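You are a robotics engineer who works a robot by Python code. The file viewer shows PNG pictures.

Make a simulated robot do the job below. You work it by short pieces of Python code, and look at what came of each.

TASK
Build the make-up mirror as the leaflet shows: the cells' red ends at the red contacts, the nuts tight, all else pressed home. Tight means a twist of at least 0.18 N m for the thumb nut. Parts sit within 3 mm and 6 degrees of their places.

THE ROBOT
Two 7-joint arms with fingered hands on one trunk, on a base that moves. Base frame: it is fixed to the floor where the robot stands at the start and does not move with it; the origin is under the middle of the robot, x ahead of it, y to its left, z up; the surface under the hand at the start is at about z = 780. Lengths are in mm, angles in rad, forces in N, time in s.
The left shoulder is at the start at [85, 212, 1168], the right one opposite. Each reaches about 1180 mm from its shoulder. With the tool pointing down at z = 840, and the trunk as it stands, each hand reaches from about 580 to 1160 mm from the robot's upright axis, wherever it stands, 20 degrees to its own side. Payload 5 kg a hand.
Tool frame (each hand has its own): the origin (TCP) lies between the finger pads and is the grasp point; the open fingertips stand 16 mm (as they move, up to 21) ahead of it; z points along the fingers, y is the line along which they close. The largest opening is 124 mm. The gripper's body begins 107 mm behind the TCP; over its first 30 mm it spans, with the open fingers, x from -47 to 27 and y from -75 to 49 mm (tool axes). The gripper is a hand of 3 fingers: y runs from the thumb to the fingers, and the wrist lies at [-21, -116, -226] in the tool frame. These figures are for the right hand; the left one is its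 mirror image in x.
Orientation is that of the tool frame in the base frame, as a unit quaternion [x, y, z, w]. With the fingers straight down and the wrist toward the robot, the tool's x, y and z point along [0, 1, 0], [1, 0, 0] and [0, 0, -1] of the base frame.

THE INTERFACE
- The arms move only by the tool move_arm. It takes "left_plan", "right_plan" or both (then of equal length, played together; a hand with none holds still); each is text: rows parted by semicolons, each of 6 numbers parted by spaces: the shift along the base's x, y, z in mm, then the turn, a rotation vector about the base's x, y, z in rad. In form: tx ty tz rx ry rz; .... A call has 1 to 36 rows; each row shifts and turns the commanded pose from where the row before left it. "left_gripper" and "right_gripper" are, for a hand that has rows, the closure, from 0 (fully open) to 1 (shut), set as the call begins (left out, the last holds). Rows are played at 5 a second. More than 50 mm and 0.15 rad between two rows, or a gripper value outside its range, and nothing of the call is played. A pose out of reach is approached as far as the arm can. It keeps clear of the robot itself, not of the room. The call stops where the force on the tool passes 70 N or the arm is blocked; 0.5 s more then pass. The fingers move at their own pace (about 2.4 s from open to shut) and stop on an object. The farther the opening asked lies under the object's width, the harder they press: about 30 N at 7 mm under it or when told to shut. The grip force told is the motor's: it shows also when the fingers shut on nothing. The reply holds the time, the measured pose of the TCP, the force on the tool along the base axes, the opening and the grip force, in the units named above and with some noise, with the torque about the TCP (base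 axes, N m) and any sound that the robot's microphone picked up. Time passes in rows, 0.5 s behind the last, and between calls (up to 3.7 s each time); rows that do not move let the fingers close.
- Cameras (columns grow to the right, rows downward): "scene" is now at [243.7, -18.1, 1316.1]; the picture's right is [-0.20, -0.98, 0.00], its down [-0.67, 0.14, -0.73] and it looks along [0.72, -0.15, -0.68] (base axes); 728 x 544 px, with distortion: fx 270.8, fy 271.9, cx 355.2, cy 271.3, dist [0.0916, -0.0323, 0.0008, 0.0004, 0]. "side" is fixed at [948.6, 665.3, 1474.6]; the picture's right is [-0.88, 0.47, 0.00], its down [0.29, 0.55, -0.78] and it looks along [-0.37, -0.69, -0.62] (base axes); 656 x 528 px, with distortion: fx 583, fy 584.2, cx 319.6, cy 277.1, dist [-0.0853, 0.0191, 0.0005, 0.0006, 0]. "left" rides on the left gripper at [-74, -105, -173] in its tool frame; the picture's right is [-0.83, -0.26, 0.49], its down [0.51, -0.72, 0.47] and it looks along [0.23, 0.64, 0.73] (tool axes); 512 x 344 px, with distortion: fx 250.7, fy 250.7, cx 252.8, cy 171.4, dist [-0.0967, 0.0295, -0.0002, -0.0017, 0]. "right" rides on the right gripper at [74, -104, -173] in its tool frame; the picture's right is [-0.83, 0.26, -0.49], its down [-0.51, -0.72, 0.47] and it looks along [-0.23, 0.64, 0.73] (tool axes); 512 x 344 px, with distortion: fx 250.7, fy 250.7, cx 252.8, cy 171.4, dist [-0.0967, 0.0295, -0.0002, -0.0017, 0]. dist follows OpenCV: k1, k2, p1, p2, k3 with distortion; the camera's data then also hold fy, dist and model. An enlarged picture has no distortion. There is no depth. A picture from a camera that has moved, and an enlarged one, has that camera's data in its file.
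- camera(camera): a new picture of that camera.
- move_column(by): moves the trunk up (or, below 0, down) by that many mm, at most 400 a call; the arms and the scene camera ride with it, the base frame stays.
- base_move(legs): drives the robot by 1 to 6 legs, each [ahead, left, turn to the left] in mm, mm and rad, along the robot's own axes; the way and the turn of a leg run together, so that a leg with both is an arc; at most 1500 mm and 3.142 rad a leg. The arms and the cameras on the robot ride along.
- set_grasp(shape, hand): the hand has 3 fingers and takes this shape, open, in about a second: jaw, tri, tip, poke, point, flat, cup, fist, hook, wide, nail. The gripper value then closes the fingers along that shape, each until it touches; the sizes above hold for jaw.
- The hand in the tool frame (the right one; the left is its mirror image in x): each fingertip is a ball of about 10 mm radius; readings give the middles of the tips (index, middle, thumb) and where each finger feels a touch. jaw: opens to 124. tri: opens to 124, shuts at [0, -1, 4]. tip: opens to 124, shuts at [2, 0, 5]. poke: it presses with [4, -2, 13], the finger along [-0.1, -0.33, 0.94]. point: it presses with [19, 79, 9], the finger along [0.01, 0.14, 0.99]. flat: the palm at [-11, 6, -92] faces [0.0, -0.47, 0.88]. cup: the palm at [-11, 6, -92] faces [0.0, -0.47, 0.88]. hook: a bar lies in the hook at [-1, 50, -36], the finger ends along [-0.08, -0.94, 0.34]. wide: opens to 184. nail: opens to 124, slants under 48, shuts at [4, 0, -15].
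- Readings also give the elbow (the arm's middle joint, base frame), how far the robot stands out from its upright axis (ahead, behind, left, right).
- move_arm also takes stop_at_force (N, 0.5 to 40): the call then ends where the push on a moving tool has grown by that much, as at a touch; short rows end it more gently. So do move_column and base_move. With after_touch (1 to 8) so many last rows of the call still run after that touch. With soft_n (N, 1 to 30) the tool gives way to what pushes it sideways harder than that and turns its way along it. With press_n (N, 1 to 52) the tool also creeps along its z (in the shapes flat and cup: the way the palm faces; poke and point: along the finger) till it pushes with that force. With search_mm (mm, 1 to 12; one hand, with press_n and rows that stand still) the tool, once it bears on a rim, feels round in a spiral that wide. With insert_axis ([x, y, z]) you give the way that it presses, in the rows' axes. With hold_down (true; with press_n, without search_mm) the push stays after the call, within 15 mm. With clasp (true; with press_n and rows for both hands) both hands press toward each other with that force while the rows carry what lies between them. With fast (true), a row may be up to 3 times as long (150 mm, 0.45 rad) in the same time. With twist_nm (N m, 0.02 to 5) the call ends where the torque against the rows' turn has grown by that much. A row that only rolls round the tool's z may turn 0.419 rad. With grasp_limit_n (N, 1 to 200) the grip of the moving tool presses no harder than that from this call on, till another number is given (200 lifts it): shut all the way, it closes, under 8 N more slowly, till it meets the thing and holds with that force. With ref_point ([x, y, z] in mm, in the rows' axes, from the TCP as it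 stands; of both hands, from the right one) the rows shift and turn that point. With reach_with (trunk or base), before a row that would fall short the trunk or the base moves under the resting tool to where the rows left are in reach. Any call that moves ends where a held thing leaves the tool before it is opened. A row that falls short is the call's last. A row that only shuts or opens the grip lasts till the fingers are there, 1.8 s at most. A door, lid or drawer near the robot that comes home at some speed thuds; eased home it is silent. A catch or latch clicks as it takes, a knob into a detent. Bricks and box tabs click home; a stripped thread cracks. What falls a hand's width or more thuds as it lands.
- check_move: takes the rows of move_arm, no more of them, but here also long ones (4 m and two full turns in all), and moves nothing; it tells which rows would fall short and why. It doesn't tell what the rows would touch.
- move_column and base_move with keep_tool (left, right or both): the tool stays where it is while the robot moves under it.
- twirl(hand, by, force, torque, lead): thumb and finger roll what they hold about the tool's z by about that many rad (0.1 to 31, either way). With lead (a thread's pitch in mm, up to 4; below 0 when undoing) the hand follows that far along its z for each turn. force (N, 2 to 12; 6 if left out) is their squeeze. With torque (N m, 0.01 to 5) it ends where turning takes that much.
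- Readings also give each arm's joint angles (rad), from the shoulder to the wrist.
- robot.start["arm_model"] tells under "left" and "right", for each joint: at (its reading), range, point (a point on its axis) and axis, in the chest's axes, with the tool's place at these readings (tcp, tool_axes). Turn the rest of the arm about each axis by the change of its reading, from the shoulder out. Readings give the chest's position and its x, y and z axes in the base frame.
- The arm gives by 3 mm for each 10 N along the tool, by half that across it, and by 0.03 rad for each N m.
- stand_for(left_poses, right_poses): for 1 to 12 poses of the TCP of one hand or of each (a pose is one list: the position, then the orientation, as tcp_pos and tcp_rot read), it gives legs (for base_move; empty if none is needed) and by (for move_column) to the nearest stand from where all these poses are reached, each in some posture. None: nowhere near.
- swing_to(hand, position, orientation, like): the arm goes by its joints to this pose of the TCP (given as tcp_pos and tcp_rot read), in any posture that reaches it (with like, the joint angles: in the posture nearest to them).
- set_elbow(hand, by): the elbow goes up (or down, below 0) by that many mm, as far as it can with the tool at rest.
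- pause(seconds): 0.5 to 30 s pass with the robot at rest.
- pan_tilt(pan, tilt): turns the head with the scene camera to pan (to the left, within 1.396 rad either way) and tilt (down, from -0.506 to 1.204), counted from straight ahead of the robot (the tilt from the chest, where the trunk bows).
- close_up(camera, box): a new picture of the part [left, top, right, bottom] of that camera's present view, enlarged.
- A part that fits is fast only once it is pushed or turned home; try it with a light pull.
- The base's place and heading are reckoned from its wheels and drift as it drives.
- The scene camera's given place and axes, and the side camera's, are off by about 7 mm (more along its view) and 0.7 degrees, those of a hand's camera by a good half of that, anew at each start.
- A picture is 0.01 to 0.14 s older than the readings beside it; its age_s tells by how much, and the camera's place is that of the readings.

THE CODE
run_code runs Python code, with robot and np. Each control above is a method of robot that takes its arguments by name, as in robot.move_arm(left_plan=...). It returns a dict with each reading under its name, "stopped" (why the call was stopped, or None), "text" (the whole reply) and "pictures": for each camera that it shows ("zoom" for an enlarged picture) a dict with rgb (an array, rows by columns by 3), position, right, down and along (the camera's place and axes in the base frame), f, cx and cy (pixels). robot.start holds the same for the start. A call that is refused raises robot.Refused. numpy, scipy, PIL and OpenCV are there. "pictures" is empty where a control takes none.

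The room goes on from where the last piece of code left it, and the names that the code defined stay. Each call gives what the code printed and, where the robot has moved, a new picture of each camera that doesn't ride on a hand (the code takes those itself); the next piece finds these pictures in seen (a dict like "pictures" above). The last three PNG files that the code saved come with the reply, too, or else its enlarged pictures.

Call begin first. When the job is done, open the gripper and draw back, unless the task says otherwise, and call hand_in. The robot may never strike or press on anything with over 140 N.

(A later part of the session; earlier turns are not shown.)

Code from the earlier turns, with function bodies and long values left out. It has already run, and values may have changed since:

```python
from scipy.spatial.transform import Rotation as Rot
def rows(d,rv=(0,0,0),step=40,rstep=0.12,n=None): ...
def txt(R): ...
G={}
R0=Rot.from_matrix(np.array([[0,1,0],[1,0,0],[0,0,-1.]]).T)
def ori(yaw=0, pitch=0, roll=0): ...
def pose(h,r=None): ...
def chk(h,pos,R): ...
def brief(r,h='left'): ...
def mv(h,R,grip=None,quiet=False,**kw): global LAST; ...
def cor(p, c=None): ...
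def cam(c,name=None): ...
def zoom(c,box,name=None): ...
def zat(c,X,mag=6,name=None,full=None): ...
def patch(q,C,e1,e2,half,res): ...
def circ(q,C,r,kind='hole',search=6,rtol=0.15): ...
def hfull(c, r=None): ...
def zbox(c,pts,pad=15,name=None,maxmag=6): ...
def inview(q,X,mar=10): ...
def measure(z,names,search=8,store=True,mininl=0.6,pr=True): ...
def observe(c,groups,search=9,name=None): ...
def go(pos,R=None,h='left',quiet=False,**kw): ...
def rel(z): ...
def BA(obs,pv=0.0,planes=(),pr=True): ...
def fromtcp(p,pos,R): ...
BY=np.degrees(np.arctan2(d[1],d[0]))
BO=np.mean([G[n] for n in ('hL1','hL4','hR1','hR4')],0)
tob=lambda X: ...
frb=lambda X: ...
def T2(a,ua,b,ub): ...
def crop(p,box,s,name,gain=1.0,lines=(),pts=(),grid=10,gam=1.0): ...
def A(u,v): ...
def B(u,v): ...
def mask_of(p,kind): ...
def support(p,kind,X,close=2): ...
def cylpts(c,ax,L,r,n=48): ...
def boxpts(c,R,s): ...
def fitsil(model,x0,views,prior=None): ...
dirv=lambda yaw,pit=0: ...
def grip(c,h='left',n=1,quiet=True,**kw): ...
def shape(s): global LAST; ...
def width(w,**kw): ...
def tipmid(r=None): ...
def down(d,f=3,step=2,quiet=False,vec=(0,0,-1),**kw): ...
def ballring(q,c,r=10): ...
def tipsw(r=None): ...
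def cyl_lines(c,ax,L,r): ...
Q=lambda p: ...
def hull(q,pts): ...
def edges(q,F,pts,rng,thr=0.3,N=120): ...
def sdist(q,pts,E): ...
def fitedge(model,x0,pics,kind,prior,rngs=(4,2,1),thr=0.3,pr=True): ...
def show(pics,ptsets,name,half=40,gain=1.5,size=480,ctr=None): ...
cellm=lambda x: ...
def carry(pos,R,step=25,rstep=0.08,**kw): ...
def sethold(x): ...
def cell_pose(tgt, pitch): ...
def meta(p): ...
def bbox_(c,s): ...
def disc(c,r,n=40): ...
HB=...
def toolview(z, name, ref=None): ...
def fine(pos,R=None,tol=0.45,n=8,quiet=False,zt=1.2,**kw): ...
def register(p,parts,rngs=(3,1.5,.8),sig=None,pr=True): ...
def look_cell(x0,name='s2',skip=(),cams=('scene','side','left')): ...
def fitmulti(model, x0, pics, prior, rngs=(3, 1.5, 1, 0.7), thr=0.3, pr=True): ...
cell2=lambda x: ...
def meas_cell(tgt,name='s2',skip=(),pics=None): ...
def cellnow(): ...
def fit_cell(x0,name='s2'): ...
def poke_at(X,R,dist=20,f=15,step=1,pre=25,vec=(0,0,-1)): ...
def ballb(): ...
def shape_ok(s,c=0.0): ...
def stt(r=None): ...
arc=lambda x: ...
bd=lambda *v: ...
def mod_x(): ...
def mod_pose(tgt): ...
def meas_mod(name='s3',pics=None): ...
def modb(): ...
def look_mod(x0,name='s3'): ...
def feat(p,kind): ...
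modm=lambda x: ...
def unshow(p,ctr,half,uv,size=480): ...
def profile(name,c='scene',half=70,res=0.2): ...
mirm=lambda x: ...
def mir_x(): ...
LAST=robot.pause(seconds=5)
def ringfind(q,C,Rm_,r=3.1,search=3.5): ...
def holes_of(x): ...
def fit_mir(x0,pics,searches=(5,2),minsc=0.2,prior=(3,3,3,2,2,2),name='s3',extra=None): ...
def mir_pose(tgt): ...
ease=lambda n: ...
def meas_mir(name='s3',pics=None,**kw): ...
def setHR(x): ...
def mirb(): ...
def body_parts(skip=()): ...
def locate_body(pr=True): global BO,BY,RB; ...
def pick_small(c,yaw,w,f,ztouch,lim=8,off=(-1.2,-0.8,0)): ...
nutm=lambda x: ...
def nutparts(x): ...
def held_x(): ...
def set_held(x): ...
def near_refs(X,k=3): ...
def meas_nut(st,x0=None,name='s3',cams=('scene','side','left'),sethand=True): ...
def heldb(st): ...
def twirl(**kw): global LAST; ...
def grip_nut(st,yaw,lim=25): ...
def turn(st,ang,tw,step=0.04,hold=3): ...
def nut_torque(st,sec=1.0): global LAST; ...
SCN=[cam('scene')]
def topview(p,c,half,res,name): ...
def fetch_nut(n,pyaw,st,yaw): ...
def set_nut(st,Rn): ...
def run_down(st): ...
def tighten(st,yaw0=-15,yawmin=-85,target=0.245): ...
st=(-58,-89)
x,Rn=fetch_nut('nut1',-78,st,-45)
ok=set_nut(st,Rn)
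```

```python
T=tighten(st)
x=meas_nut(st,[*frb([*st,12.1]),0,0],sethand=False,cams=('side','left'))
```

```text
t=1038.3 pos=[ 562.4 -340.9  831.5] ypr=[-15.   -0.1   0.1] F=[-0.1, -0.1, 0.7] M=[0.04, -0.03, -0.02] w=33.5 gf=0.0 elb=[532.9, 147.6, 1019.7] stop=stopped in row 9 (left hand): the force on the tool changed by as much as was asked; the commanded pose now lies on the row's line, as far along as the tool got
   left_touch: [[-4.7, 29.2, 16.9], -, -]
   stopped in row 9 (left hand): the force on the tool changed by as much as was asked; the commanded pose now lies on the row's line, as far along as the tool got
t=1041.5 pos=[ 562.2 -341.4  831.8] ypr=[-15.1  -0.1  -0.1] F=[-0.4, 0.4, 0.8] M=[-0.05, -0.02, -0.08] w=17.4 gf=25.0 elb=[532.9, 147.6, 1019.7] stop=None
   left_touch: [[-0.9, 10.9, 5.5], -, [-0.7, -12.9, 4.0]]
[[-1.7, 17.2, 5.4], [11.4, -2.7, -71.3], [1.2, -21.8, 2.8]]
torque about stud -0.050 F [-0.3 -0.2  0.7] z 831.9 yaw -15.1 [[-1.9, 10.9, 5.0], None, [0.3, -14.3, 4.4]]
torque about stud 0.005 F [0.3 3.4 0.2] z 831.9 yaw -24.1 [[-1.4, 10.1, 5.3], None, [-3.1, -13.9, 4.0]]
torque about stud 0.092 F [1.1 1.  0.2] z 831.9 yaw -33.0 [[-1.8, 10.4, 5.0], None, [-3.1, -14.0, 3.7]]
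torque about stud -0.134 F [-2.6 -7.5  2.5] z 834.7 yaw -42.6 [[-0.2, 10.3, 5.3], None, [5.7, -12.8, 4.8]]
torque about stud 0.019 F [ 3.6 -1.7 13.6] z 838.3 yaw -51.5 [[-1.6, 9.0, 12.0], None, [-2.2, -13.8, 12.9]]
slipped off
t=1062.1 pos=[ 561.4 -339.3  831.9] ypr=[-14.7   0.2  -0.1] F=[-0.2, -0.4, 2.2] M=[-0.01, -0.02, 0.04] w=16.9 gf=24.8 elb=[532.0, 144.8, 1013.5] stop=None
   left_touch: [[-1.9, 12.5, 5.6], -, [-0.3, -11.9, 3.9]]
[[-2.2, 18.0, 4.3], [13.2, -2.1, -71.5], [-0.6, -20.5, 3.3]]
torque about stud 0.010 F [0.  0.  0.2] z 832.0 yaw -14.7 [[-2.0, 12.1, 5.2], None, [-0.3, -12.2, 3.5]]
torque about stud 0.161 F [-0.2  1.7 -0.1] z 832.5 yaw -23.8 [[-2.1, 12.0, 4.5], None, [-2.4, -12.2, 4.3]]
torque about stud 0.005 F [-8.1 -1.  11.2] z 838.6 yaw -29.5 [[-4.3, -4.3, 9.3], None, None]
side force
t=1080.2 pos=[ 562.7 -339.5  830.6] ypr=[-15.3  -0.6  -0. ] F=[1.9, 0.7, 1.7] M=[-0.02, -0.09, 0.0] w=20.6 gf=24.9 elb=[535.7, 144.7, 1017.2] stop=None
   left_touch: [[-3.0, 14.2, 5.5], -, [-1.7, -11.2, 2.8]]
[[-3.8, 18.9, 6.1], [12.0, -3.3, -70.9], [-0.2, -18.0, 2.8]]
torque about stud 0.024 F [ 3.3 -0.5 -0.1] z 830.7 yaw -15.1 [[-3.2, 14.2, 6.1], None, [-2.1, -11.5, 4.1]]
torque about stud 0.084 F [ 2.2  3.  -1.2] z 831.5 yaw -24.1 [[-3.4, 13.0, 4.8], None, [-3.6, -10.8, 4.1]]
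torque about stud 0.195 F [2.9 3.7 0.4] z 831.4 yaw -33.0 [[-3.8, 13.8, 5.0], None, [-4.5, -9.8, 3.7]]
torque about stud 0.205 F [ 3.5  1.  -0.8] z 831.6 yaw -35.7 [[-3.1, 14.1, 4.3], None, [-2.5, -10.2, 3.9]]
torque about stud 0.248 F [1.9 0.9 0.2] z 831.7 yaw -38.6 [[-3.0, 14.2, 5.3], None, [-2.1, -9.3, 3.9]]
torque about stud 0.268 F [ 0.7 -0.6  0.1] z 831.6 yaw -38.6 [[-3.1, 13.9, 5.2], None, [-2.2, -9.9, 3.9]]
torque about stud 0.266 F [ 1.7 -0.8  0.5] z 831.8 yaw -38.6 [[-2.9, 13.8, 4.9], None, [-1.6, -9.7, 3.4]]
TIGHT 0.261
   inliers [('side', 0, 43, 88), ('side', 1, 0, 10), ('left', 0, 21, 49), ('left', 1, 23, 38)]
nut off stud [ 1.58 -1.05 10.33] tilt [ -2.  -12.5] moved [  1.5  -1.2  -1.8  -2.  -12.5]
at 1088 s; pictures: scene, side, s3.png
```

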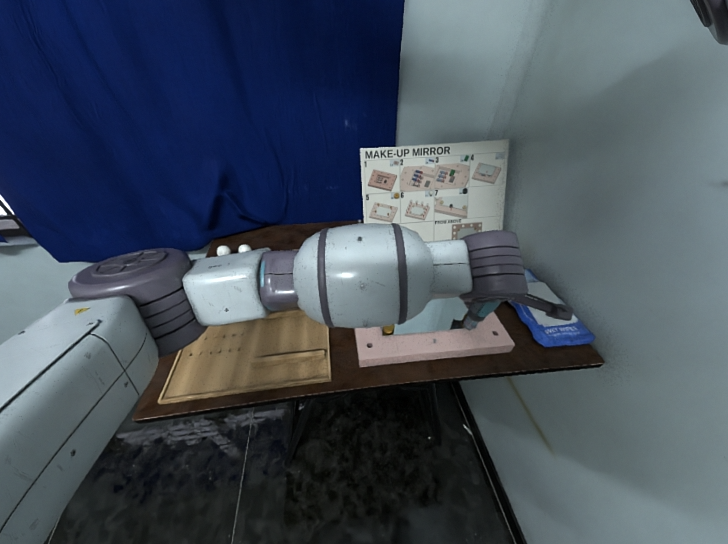

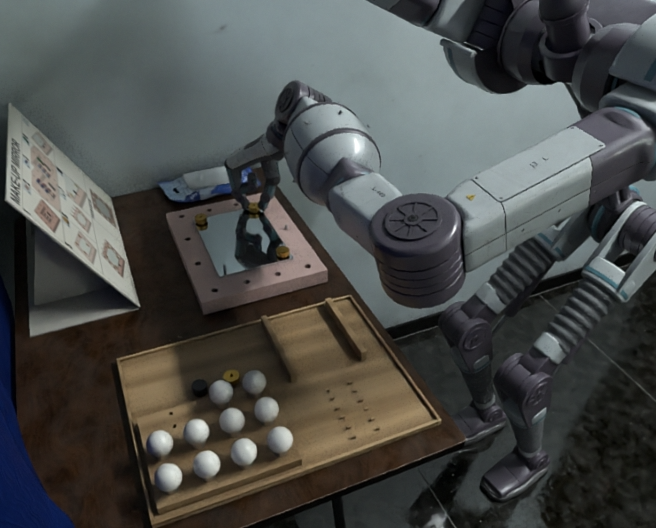

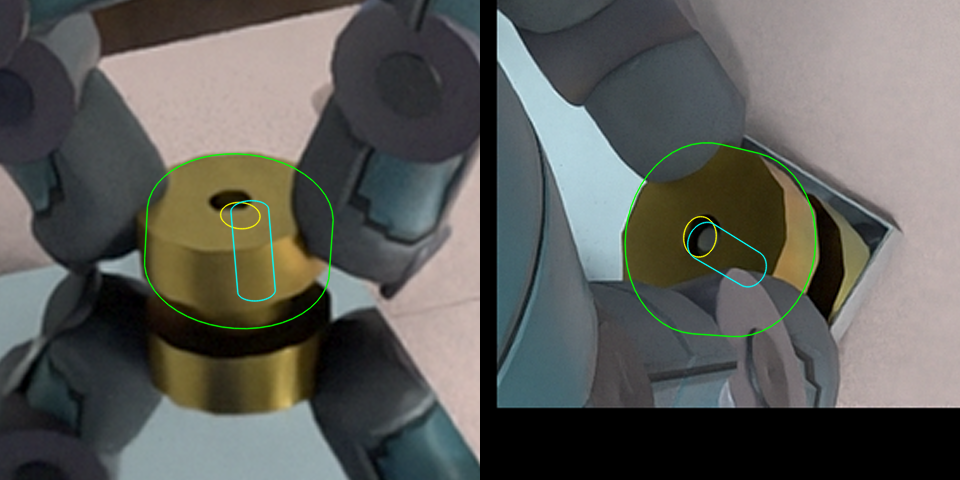

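```python
width(34)
mv('left',rows([0,0,20],step=7)+rows([0,0,50],step=25))
r=carry([740,100,960],ori(-12),step=45)
print(BO,BY)
```

```text
t=1091.0 pos=[ 560.4 -339.8  903.5] ypr=[-39.2  -0.2   0.1] F=[-0.1, -0.4, 1.0] M=[0.02, 0.0, -0.05] w=35.5 gf=0.1 elb=[551.9, 183.9, 1071.2] stop=None
t=1093.9 pos=[742.8  98.1 955.5] ypr=[-12.    0.1   0.1] F=[0.5, -0.2, 0.1] M=[0.02, -0.02, 0.0] w=35.5 gf=0.1 elb=[436.5, 531.2, 1109.4] stop=None
[ 627.723 -258.359  810.102] -5.8213847988389995
at 1094 s; pictures: scene, side
```

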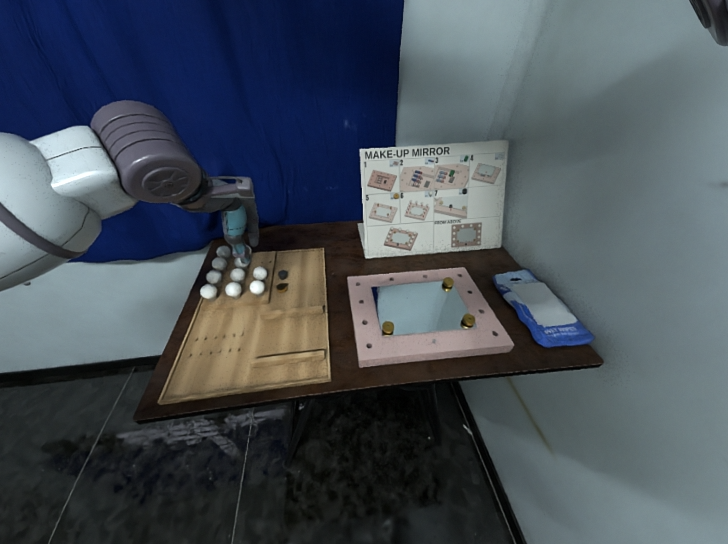

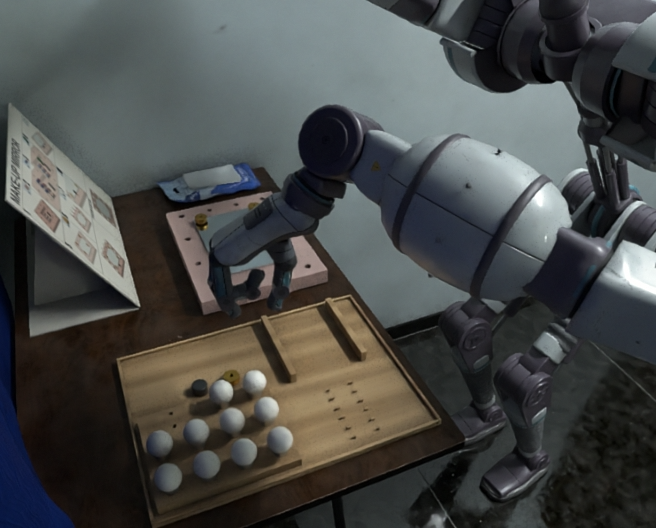

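```python
r=carry([740,260,980],ori(-12),step=45)
SCN[:]=[cam('scene')]
z=locate_body(); z2=locate_body(); print(BO,BY)
RPb=[register(a,body_parts()) for a in z2]
for s in [(-58,89),(58,-89),(-58,-89)]:
    x=fitmulti(nutparts,[*frb([*s,12.1]),0,0],RPb,[2,2,2,3,3],rngs=(3,2,1.2,.8),thr=.25); print(s,(tob(x[:3])-[*s,0]).round(2),x[3:].round(1))
from PIL import Image
Image.fromarray(z2[0]['rgb']).save('a.png'); Image.fromarray(z2[1]['rgb']).save('b.png')
```

```text
t=1095.4 pos=[740.4 263.1 983. ] ypr=[-12.   -0.2   0. ] F=[-0.1, -0.2, -0.3] M=[0.02, 0.03, -0.03] w=35.5 gf=0.1 elb=[327.4, 624.0, 1130.4] stop=None
body shift [2.09 0.08 0.55] 19 rms 0.12
body frame updated
body shift [-0.01  0.06  0.  ] 19 rms 0.12
[ 629.815 -258.49   810.102] -5.273107651199128
   reg scene [ 0.12 -0.25 -0.12  0.07 -0.44 -0.1 ] inl 483 / 497
   reg side [-0.1  -0.01 -0.02  0.03  0.44 -0.11] inl 435 / 476
   inliers [('scene', 0, 74, 83), ('scene', 1, 19, 23), ('side', 0, 76, 101), ('side', 1, 33, 48)]
(-58, 89) [-0.03 -0.02 12.35] [0.8 1.1]
   inliers [('scene', 0, 75, 93), ('scene', 1, 35, 48), ('side', 0, 81, 93), ('side', 1, 48, 48)]
(58, -89) [ 0.04 -0.01 12.43] [0. 1.]
   inliers [('scene', 0, 70, 81), ('scene', 1, 28, 29), ('side', 0, 84, 88), ('side', 1, 46, 48)]
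(-58, -89) [-0.03 -0.02 12.37] [0.  1.7]
at 1095 s; pictures: scene, side, a.png, b.png
```

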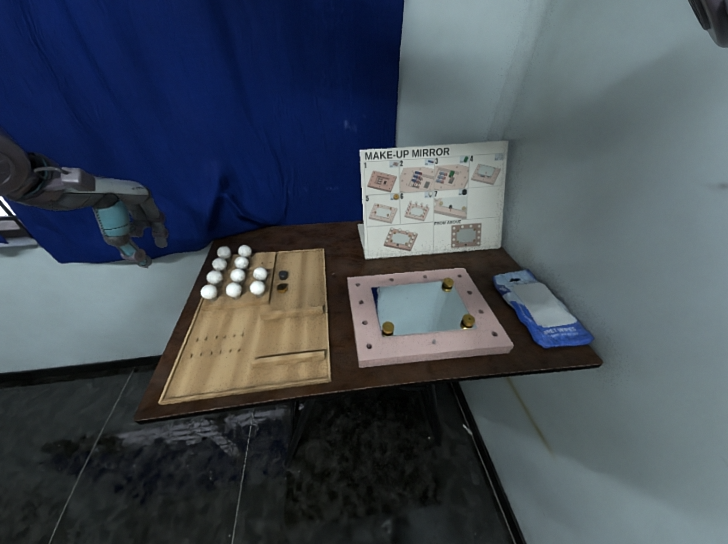

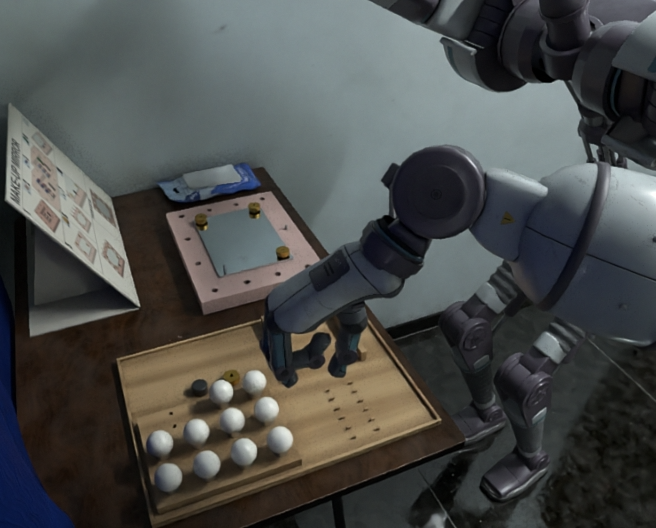

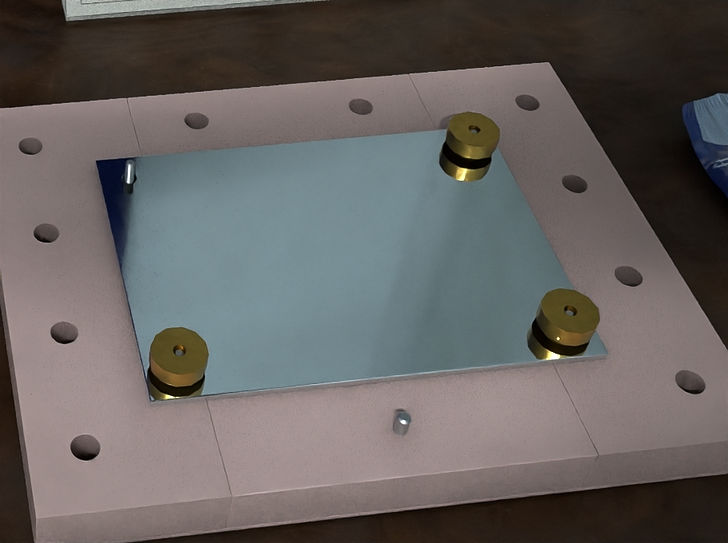

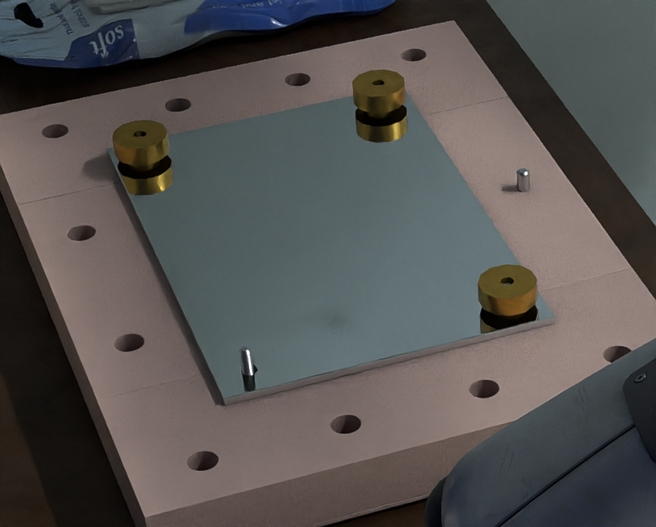

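```python
st=(58,89)
shape_ok('tip',0.0); width(33)
r=carry([778,62,900],ori(-15),step=45)
x,Rn=fetch_nut('nut4',-15,st,-45)
```

```text
t=1102.0 pos=[775.8  60.9 897.8] ypr=[-15.   -0.1  -0.1] F=[-0.3, 0.4, 0.5] M=[-0.02, 0.02, 0.01] w=35.6 gf=0.1 elb=[458.3, 500.8, 1076.4] stop=None
it 5 err [ 0.9 -0.5 -2.7] t=1111.0 pos=[779.9  61.9 803.8] ypr=[-14.7  -0.5   0.2] F=[0.6, -0.3, -0.9] M=[-0.01, 0.03, 0.0] w=35.6 gf=0.1 elb=[448.8, 494.2, 1037.6] stop=None
t=1112.5 pos=[779.5  62.3 801.6] ypr=[-14.7  -0.5   0.2] F=[-0.5, 1.3, 0.8] M=[0.01, -0.02, 0.0] w=31.0 gf=9.4 elb=[448.6, 495.3, 1035.0] stop=stopped in row 5 (left hand): the force on the tool changed by as much as was asked; the commanded pose now lies on the row's line, as far along as the tool got
   left_touch: [[-2.9, 12.3, 4.1], -, [-0.1, -12.4, 2.8]]
   stopped in row 5 (left hand): the force on the tool changed by as much as was asked; the commanded pose now lies on the row's line, as far along as the tool got
t=1115.0 pos=[779.8  62.4 801.6] ypr=[-14.7  -0.6   0.2] F=[0.4, 0.1, 1.9] M=[-0.01, -0.08, -0.01] w=25.0 gf=7.9 elb=[448.6, 495.3, 1035.0] stop=None
   left_touch: [[-3.5, 15.8, 8.1], -, [-1.0, -13.6, 4.6]]
[[-1.8, 19.7, 4.3], [12.1, -4.2, -69.9], [-0.4, -20.3, 3.0]]
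t=1116.7 pos=[777.4  62.  862.1] ypr=[-14.7  -0.5   0.2] F=[-0.5, 0.3, -0.4] M=[-0.02, -0.01, 0.02] w=24.7 gf=7.9 elb=[453.4, 494.4, 1064.8] stop=None
   left_touch: [[-2.5, 12.1, 3.9], -, [1.0, -11.8, 3.4]]
[[-2.8, 19.1, 4.3], [12.1, -4.2, -69.9], [-0.4, -20.3, 3.0]] [-1.446 -1.677  8.497]
t=1119.6 pos=[ 697.5 -173.3  875.2] ypr=[-45.3   0.1  -0.2] F=[0.0, 1.0, -0.1] M=[-0.01, -0.02, 0.04] w=19.5 gf=7.6 elb=[530.1, 353.4, 1058.5] stop=None
   left_touch: [[-2.1, 13.0, 4.4], -, [-0.4, -11.1, 3.7]]
   inliers [('scene', 0, 41, 60), ('side', 0, 77, 92), ('side', 1, 48, 48), ('left', 0, 39, 71), ('left', 1, 25, 32)]
nut off stud [ 2.22 -1.18 29.16] tilt [1.8 1.8] moved [ 2.5  0.  -0.9  0.9  1.7]
at 1121 s; pictures: scene, side, s3.png
```

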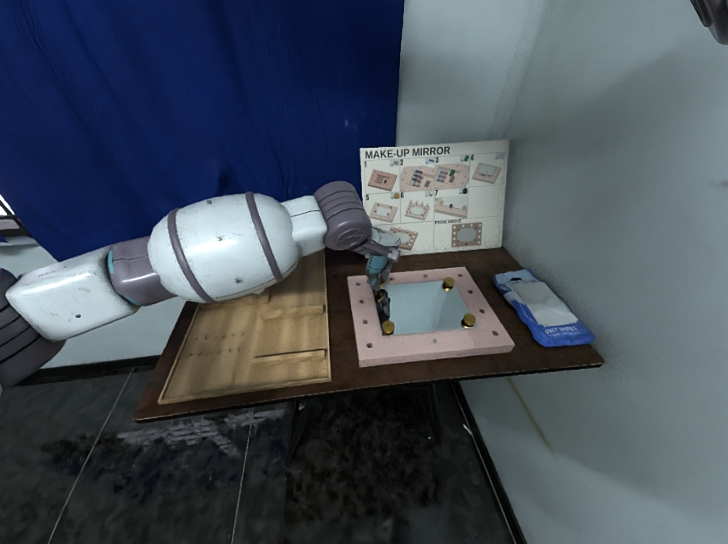

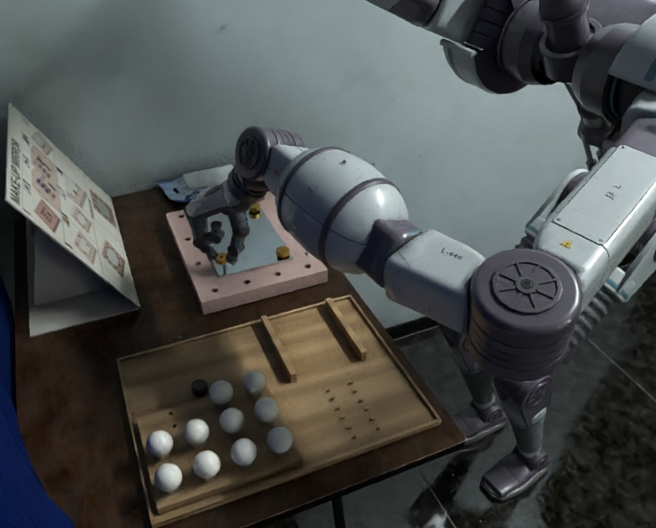

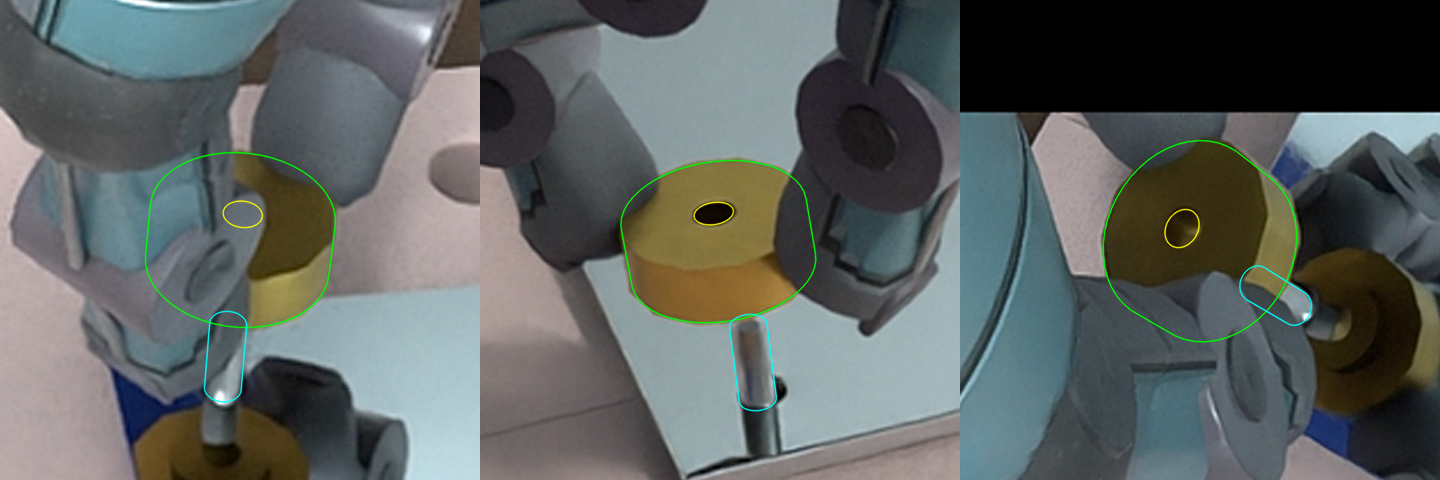

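```python
ok=set_nut(st,Rn); print(ok)
if ok: x=run_down(st)
```

```text
it 6 err [-0.1 -0.3 -0. ] t=1124.0 pos=[ 694.7 -175.   846. ] ypr=[-45.   -0.    0.1] F=[0.3, 1.0, -0.2] M=[0.0, 0.01, 0.03] w=19.5 gf=8.0 elb=[527.3, 349.3, 1043.5] stop=None
   left_touch: [[-2.4, 12.8, 4.6], -, [-0.4, -11.1, 4.6]]
held off [-0.1 -0.3 26. ]
t=1129.0 pos=[ 694.3 -174.4  835.6] ypr=[-44.8  -0.    0.1] F=[1.2, 0.3, 0.3] M=[0.01, -0.04, -0.01] w=18.9 gf=7.8 elb=[523.4, 354.9, 1036.2] stop=stopped in row 22 (left hand): the force on the tool changed by as much as was asked; the commanded pose now lies on the row's line, as far along as the tool got
   left_touch: [[-2.2, 13.8, 5.2], -, [0.6, -10.7, 3.1]]
   stopped in row 22 (left hand): the force on the tool changed by as much as was asked; the commanded pose now lies on the row's line, as far along as the tool got
held off [-0.6  0.3 15.6]
   inliers [('scene', 0, 16, 47), ('scene', 1, 0, 5), ('side', 0, 51, 93), ('side', 1, 48, 48), ('left', 0, 32, 65), ('left', 1, 43, 48)]
nut off stud [ 0.03 -0.1  15.61] tilt [1.2 0.3] moved [ 0.5 -0.5  0.  -0.1 -1.7]
True
t=1170.9 pos=[ 694.6 -174.3  832.2] ypr=[-45.    0.1   0.1] F=[0.4, 0.4, 0.5] M=[-0.02, 0.0, -0.01] w=27.5 gf=0.0 elb=[525.5, 355.5, 1032.4] stop=None
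   fingers rolled: 12.968
   strokes: 21
[[-2.4, 24.2, 5.5], [11.6, -3.0, -63.0], [1.2, -22.9, 3.1]]
   inliers [('side', 0, 66, 104), ('side', 1, 48, 48), ('left', 0, 62, 87), ('left', 1, 34, 36)]
nut off stud [ 0.02 -0.26 12.91] tilt [-0.8  0.1] moved [-0.  -0.3 -0.7 -0.8  0.1]
t=1260.1 pos=[ 685.3 -175.1  841.4] ypr=[-34.2  -0.1   0.5] F=[0.1, 0.4, -0.1] M=[-0.03, 0.01, -0.01] w=97.7 gf=0.2 elb=[506.3, 332.3, 976.4] stop=None
   fingers rolled: 8.552
   strokes: 8
[[0.6, 59.1, 5.0], [12.4, -4.2, -57.5], [0.1, -59.7, 3.9]]
   inliers [('side', 0, 7, 15), ('left', 0, 7, 20), ('left', 1, 20, 24)]
nut off stud [-2.27 -2.29  9.  ] tilt [31.1  8.3] moved [-2.5 -2.1 -3.3 31.1  8.3]
at 1260 s; pictures: scene, side, s2.png, s3.png
```

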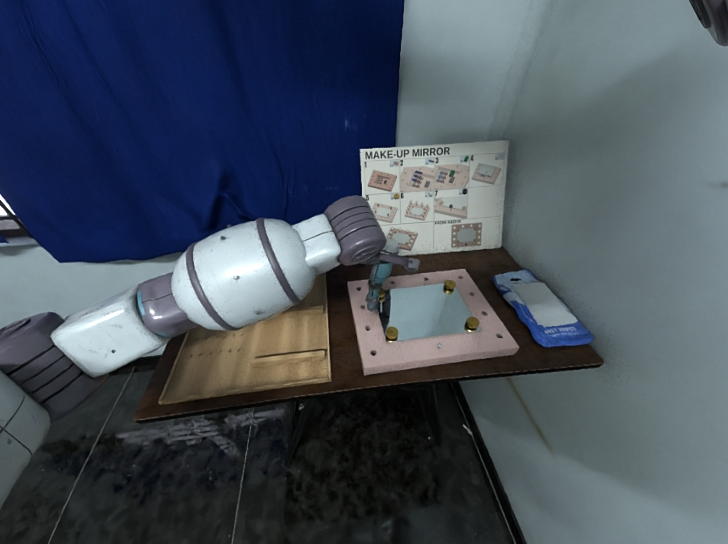

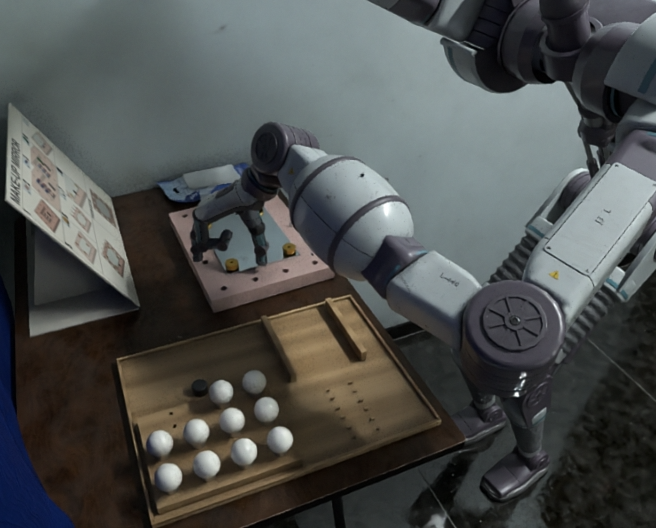

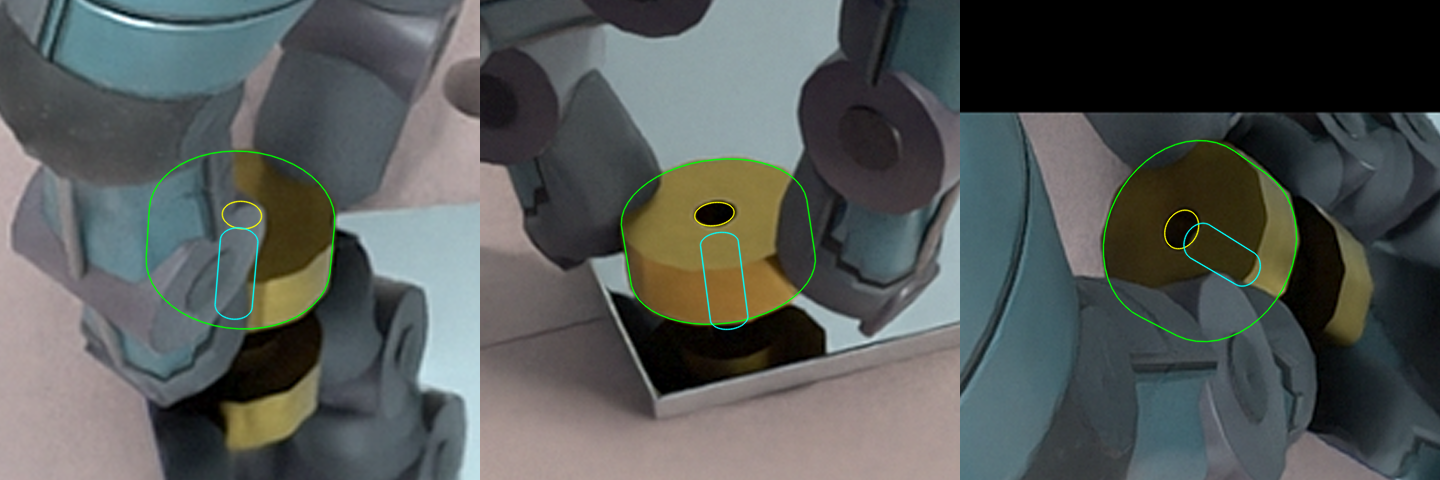

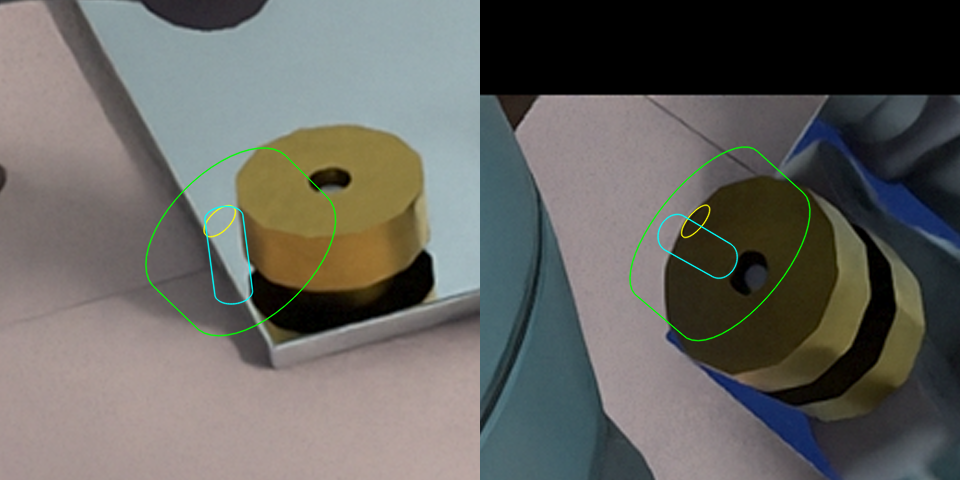

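```python
print(LAST['text'])
mv('left',rows([0,0,20],step=7)+rows([0,0,70],step=25))
r=carry([740,260,980],ori(-12),step=45)
SCN[:]=[cam('scene')]
cs=[frb([a,b,0]) for a in (120,-130) for b in (150,-150)]
z=[zbox('scene',cs,10,'a.png'),zbox('side',cs,10,'b.png')]
pts=[];ref=[]
for a in z:
    for n,v in HB.items():
        o=circ(cor(a),frb([*v,0])+[-13,-2,0],6.25,'hole',14)
        print(a['cam'],n,(tob(o['X'])[:2]-v).round(1),round(o['inl'],2),round(o['sc'],2))
```

```text
clock: 1260.1
left_tcp_pos: [685.3, -175.1, 841.4]
left_tcp_rot: [0.884, 0.468, 0.004, -0.001]
left_ft_force: [0.1, 0.4, -0.1]
left_mean force: [0.38, 0.51, 0.77]
left_moment: [-0.03, 0.01, -0.01]
left_grip_width: 97.7
left_grip_force: 0.2
left_shape: tip
left_fingertips: [[0.6, 59.1, 5.0], [12.4, -4.2, -57.5], [0.1, -59.7, 3.9]]
left_joint angles: [1.686, 0.325, -1.297, 1.862, 0.717, -1.36, 0.833]
left_elbow: [506.3, 332.3, 976.4]
right_tcp_pos: [720.2, 89.5, 1520.0]
right_tcp_rot: [0.503, 0.794, 0.288, 0.186]
right_ft_force: [-0.4, -0.1, -1.5]
right_mean force: [0.13, 0.01, 0.01]
right_moment: [0.01, 0.03, 0.02]
right_grip_width: 123.9
right_grip_force: 0.0
right_shape: jaw
right_fingertips: [[9.3, 71.8, 3.2], [-15.9, 72.7, 4.7], [0.7, -72.2, 2.1]]
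right_joint angles: [2.532, 0.443, -1.038, 1.74, 1.004, -1.346, 0.892]
right_elbow: [486.2, -390.7, 1362.0]
trunk travel left (down, up): [-363.0, 201.0]
robot x, y, heading: [-0.6, 0.2, 0.002]
stands out: [793.0, 281.0, 408.0, 478.0]
chest position: [67.6, -0.7, 1180.8]
chest axes: [[0.8492, 0.0, -0.5281], [0.0, 1.0, 0.0], [0.5281, 0.0, 0.8492]]
head pan, tilt: [-0.204, 0.749]
fingers rolled: 8.552
strokes: 8
t=1261.7 pos=[ 683.1 -176.4  929.4] ypr=[-34.3  -0.1   0.2] F=[0.3, 0.4, -1.2] M=[0.01, 0.01, -0.01] w=97.7 gf=0.1 elb=[526.6, 325.5, 1023.9] stop=None
t=1264.4 pos=[738.5 263.2 983.9] ypr=[-12.    0.2  -0. ] F=[0.0, 0.2, -0.2] M=[0.01, 0.0, -0.01] w=97.7 gf=0.0 elb=[334.9, 612.2, 1082.4] stop=None
scene hL1 [-16.4   1.1] 0.97 0.93
scene hL2 [-16.6  -1.1] 0.97 0.93
scene hL3 [-16.5  -3.3] 1.0 0.94
scene hL4 [-16.6  -5.6] 0.96 0.94
scene hT1 [-13.3   1.4] 0.99 0.88
scene hT2 [-9.9  1.5] 0.97 0.9
scene hR1 [-6.4  1. ] 0.99 0.88
scene hR2 [-6.5 -1.1] 0.99 0.93
scene hR3 [-6.5 -3.3] 0.99 0.92
scene hR4 [-6.6 -5.5] 1.0 0.94
side hL1 [-16.5   0.6] 0.97 0.94
side hL2 [-16.5  -1.6] 1.0 0.94
side hL3 [-16.5  -3.7] 0.98 0.93
side hL4 [-16.6  -5.9] 0.52 0.33
side hT1 [-13.2   1. ] 0.99 0.92
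side hT2 [-9.9  1.2] 0.96 0.89
side hR1 [-6.6  0.7] 0.94 0.88
side hR2 [-6.5 -1.4] 0.79 0.91
side hR3 [-6.5 -3.7] 0.84 0.9
side hR4 [-6.5 -5.7] 0.96 0.9
at 1264 s; pictures: scene, side, a.png.png, b.png.png
```

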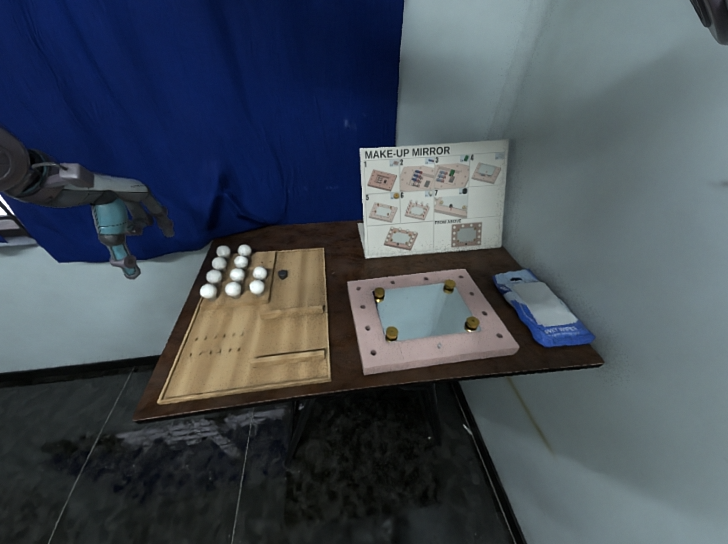

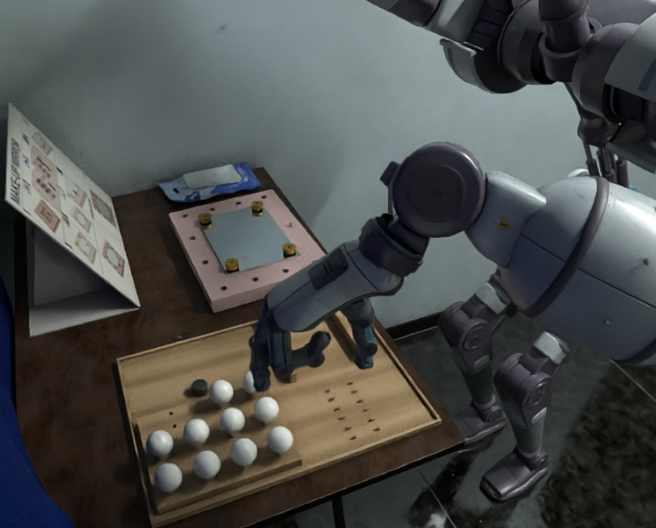

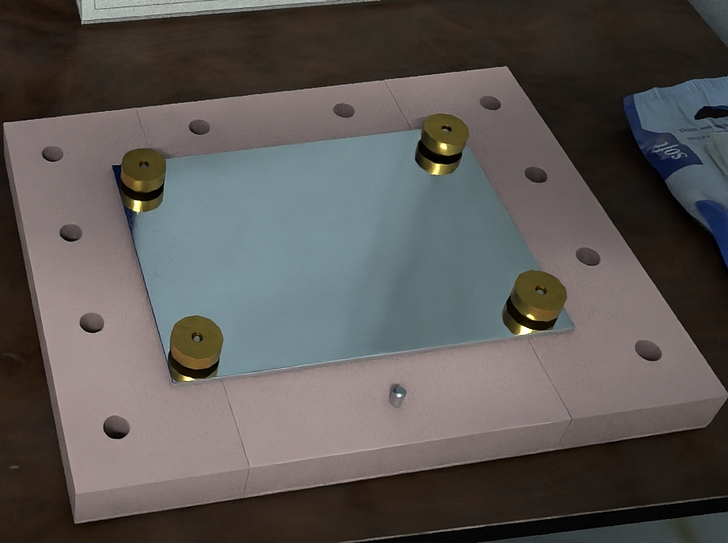

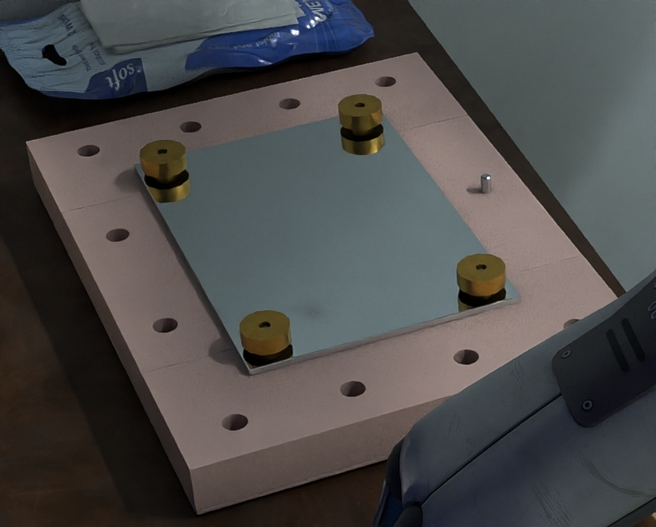

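```python
BO=frb([-11.5,-2.4,0]); BY+=2.13; RB=Rot.from_euler('z',BY,degrees=True)
z2=locate_body(); print(BO,BY)
RPb=[register(a,body_parts()) for a in z2]
for s in [(-58,89),(58,-89),(-58,-89),(58,89)]:
    x=fitmulti(nutparts,[*frb([*s,12.1]),0,0],RPb,[2,2,2,3,3],rngs=(3,2,1.2,.8),thr=.25); print(s,(tob(x[:3])-[*s,0]).round(2),x[3:].round(1))
def tighten(st,yaw0=-15,yawmin=-85,target=0.245,tries=1):
    for k in range(tries):
        grip_nut(st,yaw0); T=nut_torque(st,.5)
        if LAST['left_ft_force'][2]>1.5: mv('left',rows([0,0,0.4],n=1),quiet=True); T=nut_torque(st,.5)
        while (pose('left')[1]*R0.inv()).as_euler('ZYX',degrees=True)[0]>yawmin:
            a=0.12 if T<0.12 else 0.08 if T<0.19 else 0.05
            p,R=pose('left'); ref=frb([*st,0])-p; ref[2]=0
            r=mv('left',rows([0,0,0],[0,0,-a],rstep=.035),quiet=True,twist_nm=max(0.3-T,0.08),ref_point=list(map(float,ref)))
            if 'sound' in r['text'] or 'heard' in r['text']: print(r['text'][-300:])
            T=nut_torque(st,.5)
            if T>target-0.02:
                T=np.mean([T,nut_torque(st,.5),nut_torque(st,.5)])
                if T>=target-0.005: print('TIGHT',round(T,3)); return T
            if np.linalg.norm(LAST['left_ft_force'][:2])>6: print('side force'); break
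            if LAST['left_grip_width']<14 or pose('left')[0][2]>833.5: print('slipping off'); break
        width(33)
    return T
shape_ok('tip',0.0); width(33)
r=carry([*frb([58,89,0])[:2],880],ori(-15),step=45)
go([*frb([58,89,0])[:2],850],ori(-15))
T=tighten(st)
```

```text
body shift [-0.02  0.05 -0.01] 19 rms 0.11
[ 618.143 -259.823  810.102] -3.143107651199128
   reg scene [ 0.14 -0.23 -0.17  0.17 -0.35  0.28] inl 455 / 458
   reg side [-0.1   0.02 -0.01  0.19  0.7  -0.46] inl 428 / 471
   inliers [('scene', 0, 74, 86), ('scene', 1, 23, 24), ('side', 0, 78, 95), ('side', 1, 31, 48)]
(-58, 89) [-0.03  0.03 12.23] [0.5 0.2]
   inliers [('scene', 0, 70, 86), ('scene', 1, 37, 48), ('side', 0, 83, 93), ('side', 1, 48, 48)]
(58, -89) [ 0.02  0.15 12.52] [0.4 1.1]
   inliers [('scene', 0, 74, 85), ('scene', 1, 21, 23), ('side', 0, 80, 87), ('side', 1, 48, 48)]
(-58, -89) [-0.13  0.07 12.41] [-0.5  1.2]
   inliers [('scene', 0, 68, 93), ('scene', 1, 27, 28), ('side', 0, 73, 105), ('side', 1, 34, 48)]
(58, 89) [ 0.12 -0.11 12.3 ] [0.5 0.1]
t=1272.2 pos=[ 683.2 -174.3  876. ] ypr=[-14.5  -0.2   0.3] F=[0.5, -0.5, 0.2] M=[0.01, 0.03, 0.0] w=31.2 gf=0.1 elb=[522.2, 301.5, 988.8] stop=None
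t=1273.4 pos=[ 679.6 -174.2  851.7] ypr=[-15.1  -0.   -0.3] F=[1.0, 0.5, 0.2] M=[0.0, -0.01, 0.01] w=31.2 gf=0.0 elb=[512.5, 304.0, 974.1] stop=None
t=1281.0 pos=[ 680.7 -171.8  843.9] ypr=[-15.   -0.1  -0.2] F=[0.2, 0.0, -0.8] M=[0.07, 0.04, 0.07] w=0.0 gf=24.9 elb=[510.0, 307.7, 975.4] stop=None
   left_touch: [[-2.2, 11.1, 14.8], -, [-0.7, -12.2, 15.1]]
[[-3.7, 7.8, 5.8], [12.9, -3.4, -70.8], [0.0, -8.9, 4.7]]
torque about stud 0.091 F [-0.7  0.9  0.7] z 843.9 yaw -15.0 [[-2.4, 11.6, 14.7], None, [-1.6, -12.7, 15.0]]
torque about stud 0.188 F [ 1.2  2.8 -0.1] z 843.1 yaw -21.3 [[-2.0, 11.1, 15.0], None, [-2.7, -10.7, 14.5]]
slipping off
at 1284 s; pictures: scene, side, 1165_zoom.png, 1166_zoom.png
```

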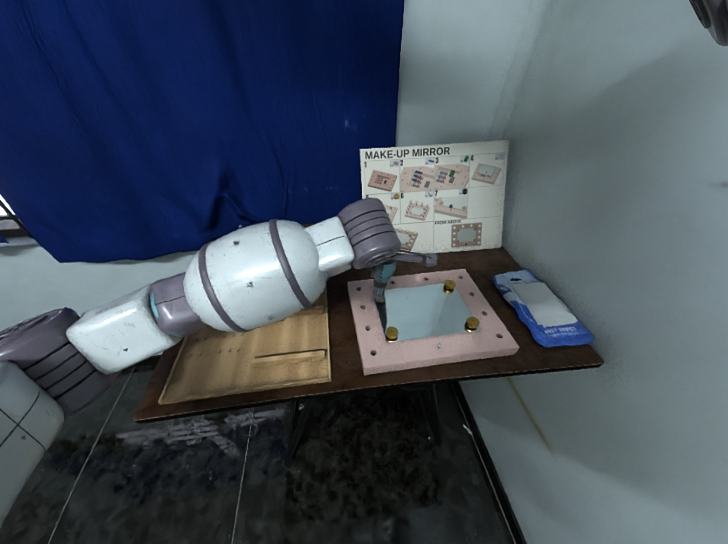

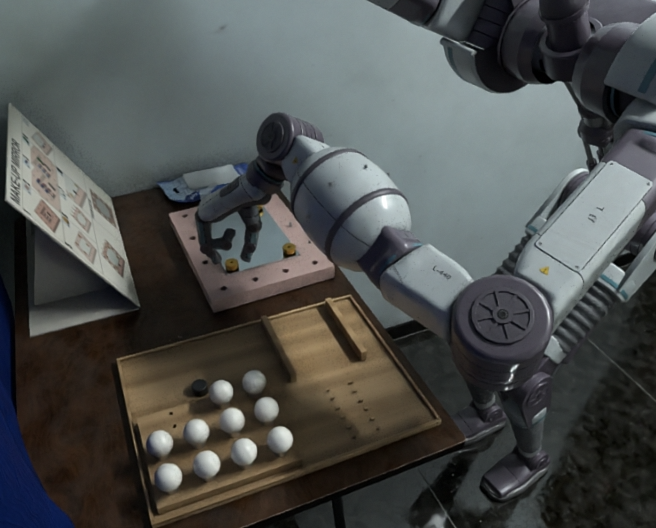

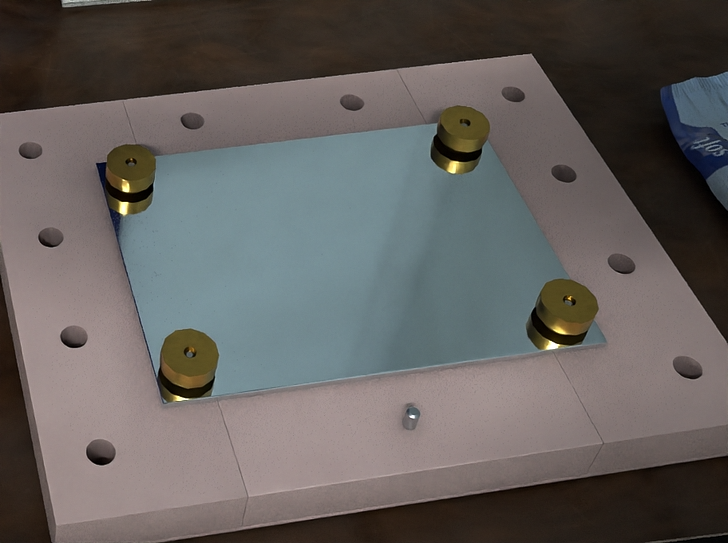

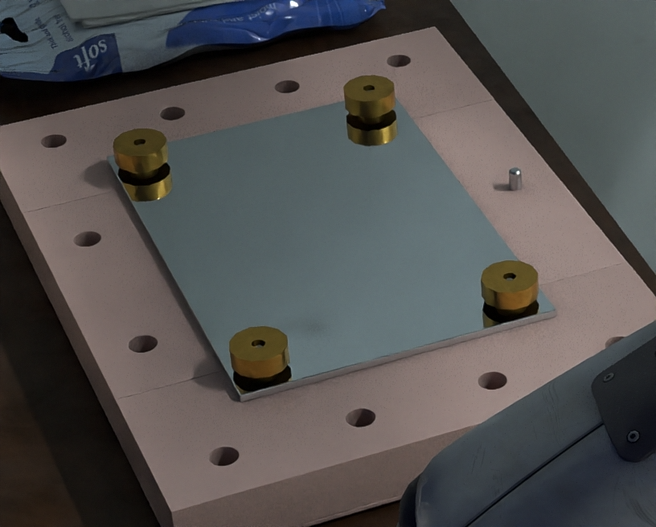

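```python
mv('left',rows([0,0,25],step=12),quiet=True)
LAST=robot.set_elbow(hand='left',by=100); brief(LAST)
R=ori(-15); tp=frb([*st,0])-R.apply([-1.2,-0.6,0])
width(34); fine([tp[0],tp[1],848],R,tol=.7,n=6); r=down(13,3,2)
T=tighten(st)
```

```text
t=1286.5 pos=[ 680.8 -173.1  869.7] ypr=[-21.8   0.1   0.2] F=[-0.2, 0.2, 0.5] M=[-0.01, -0.04, -0.01] w=31.2 gf=0.2 elb=[541.9, 329.8, 1088.0] stop=None
it 2 err [-0.5  0.2  0.1] t=1288.4 pos=[ 681.3 -172.9  848.1] ypr=[-15.3  -0.5   0.2] F=[0.4, 1.0, -0.2] M=[0.04, 0.0, -0.02] w=31.2 gf=0.1 elb=[539.6, 320.4, 1073.7] stop=None
t=1290.3 pos=[ 683.2 -172.1  835.4] ypr=[-15.4  -0.5   0.2] F=[0.1, -0.6, -0.3] M=[0.02, 0.02, 0.0] w=31.2 gf=0.0 elb=[540.9, 320.8, 1070.6] stop=None
t=1293.7 pos=[ 681.5 -172.4  831.3] ypr=[-14.8   0.1   0.1] F=[-0.4, 0.1, -0.3] M=[0.01, -0.01, -0.02] w=31.5 gf=0.1 elb=[540.6, 320.1, 1063.0] stop=stopped in row 9 (left hand): the force on the tool changed by as much as was asked; the commanded pose now lies on the row's line, as far along as the tool got
   stopped in row 9 (left hand): the force on the tool changed by as much as was asked; the commanded pose now lies on the row's line, as far along as the tool got
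t=1296.6 pos=[ 681.6 -174.3  830.1] ypr=[-14.7   0.1   0.1] F=[0.9, -2.7, 0.4] M=[-0.02, -0.03, 0.05] w=16.1 gf=24.9 elb=[536.8, 316.4, 1063.4] stop=None
   left_touch: [[-2.0, 11.4, 5.0], -, [-0.4, -12.7, 2.7]]
[[-2.1, 18.2, 4.9], [13.3, -3.6, -71.3], [-2.3, -18.9, 3.4]]
torque about stud 0.109 F [ 2.5 -2.6 -0.8] z 830.1 yaw -14.7 [[-2.4, 11.6, 4.3], None, [0.2, -12.4, 3.4]]
torque about stud 0.020 F [ 0.4 -6.3  0.1] z 830.7 yaw -21.9 [[0.6, 10.8, 5.0], None, [0.1, -12.8, 2.9]]
side force
at 1301 s; pictures: scene, side
```

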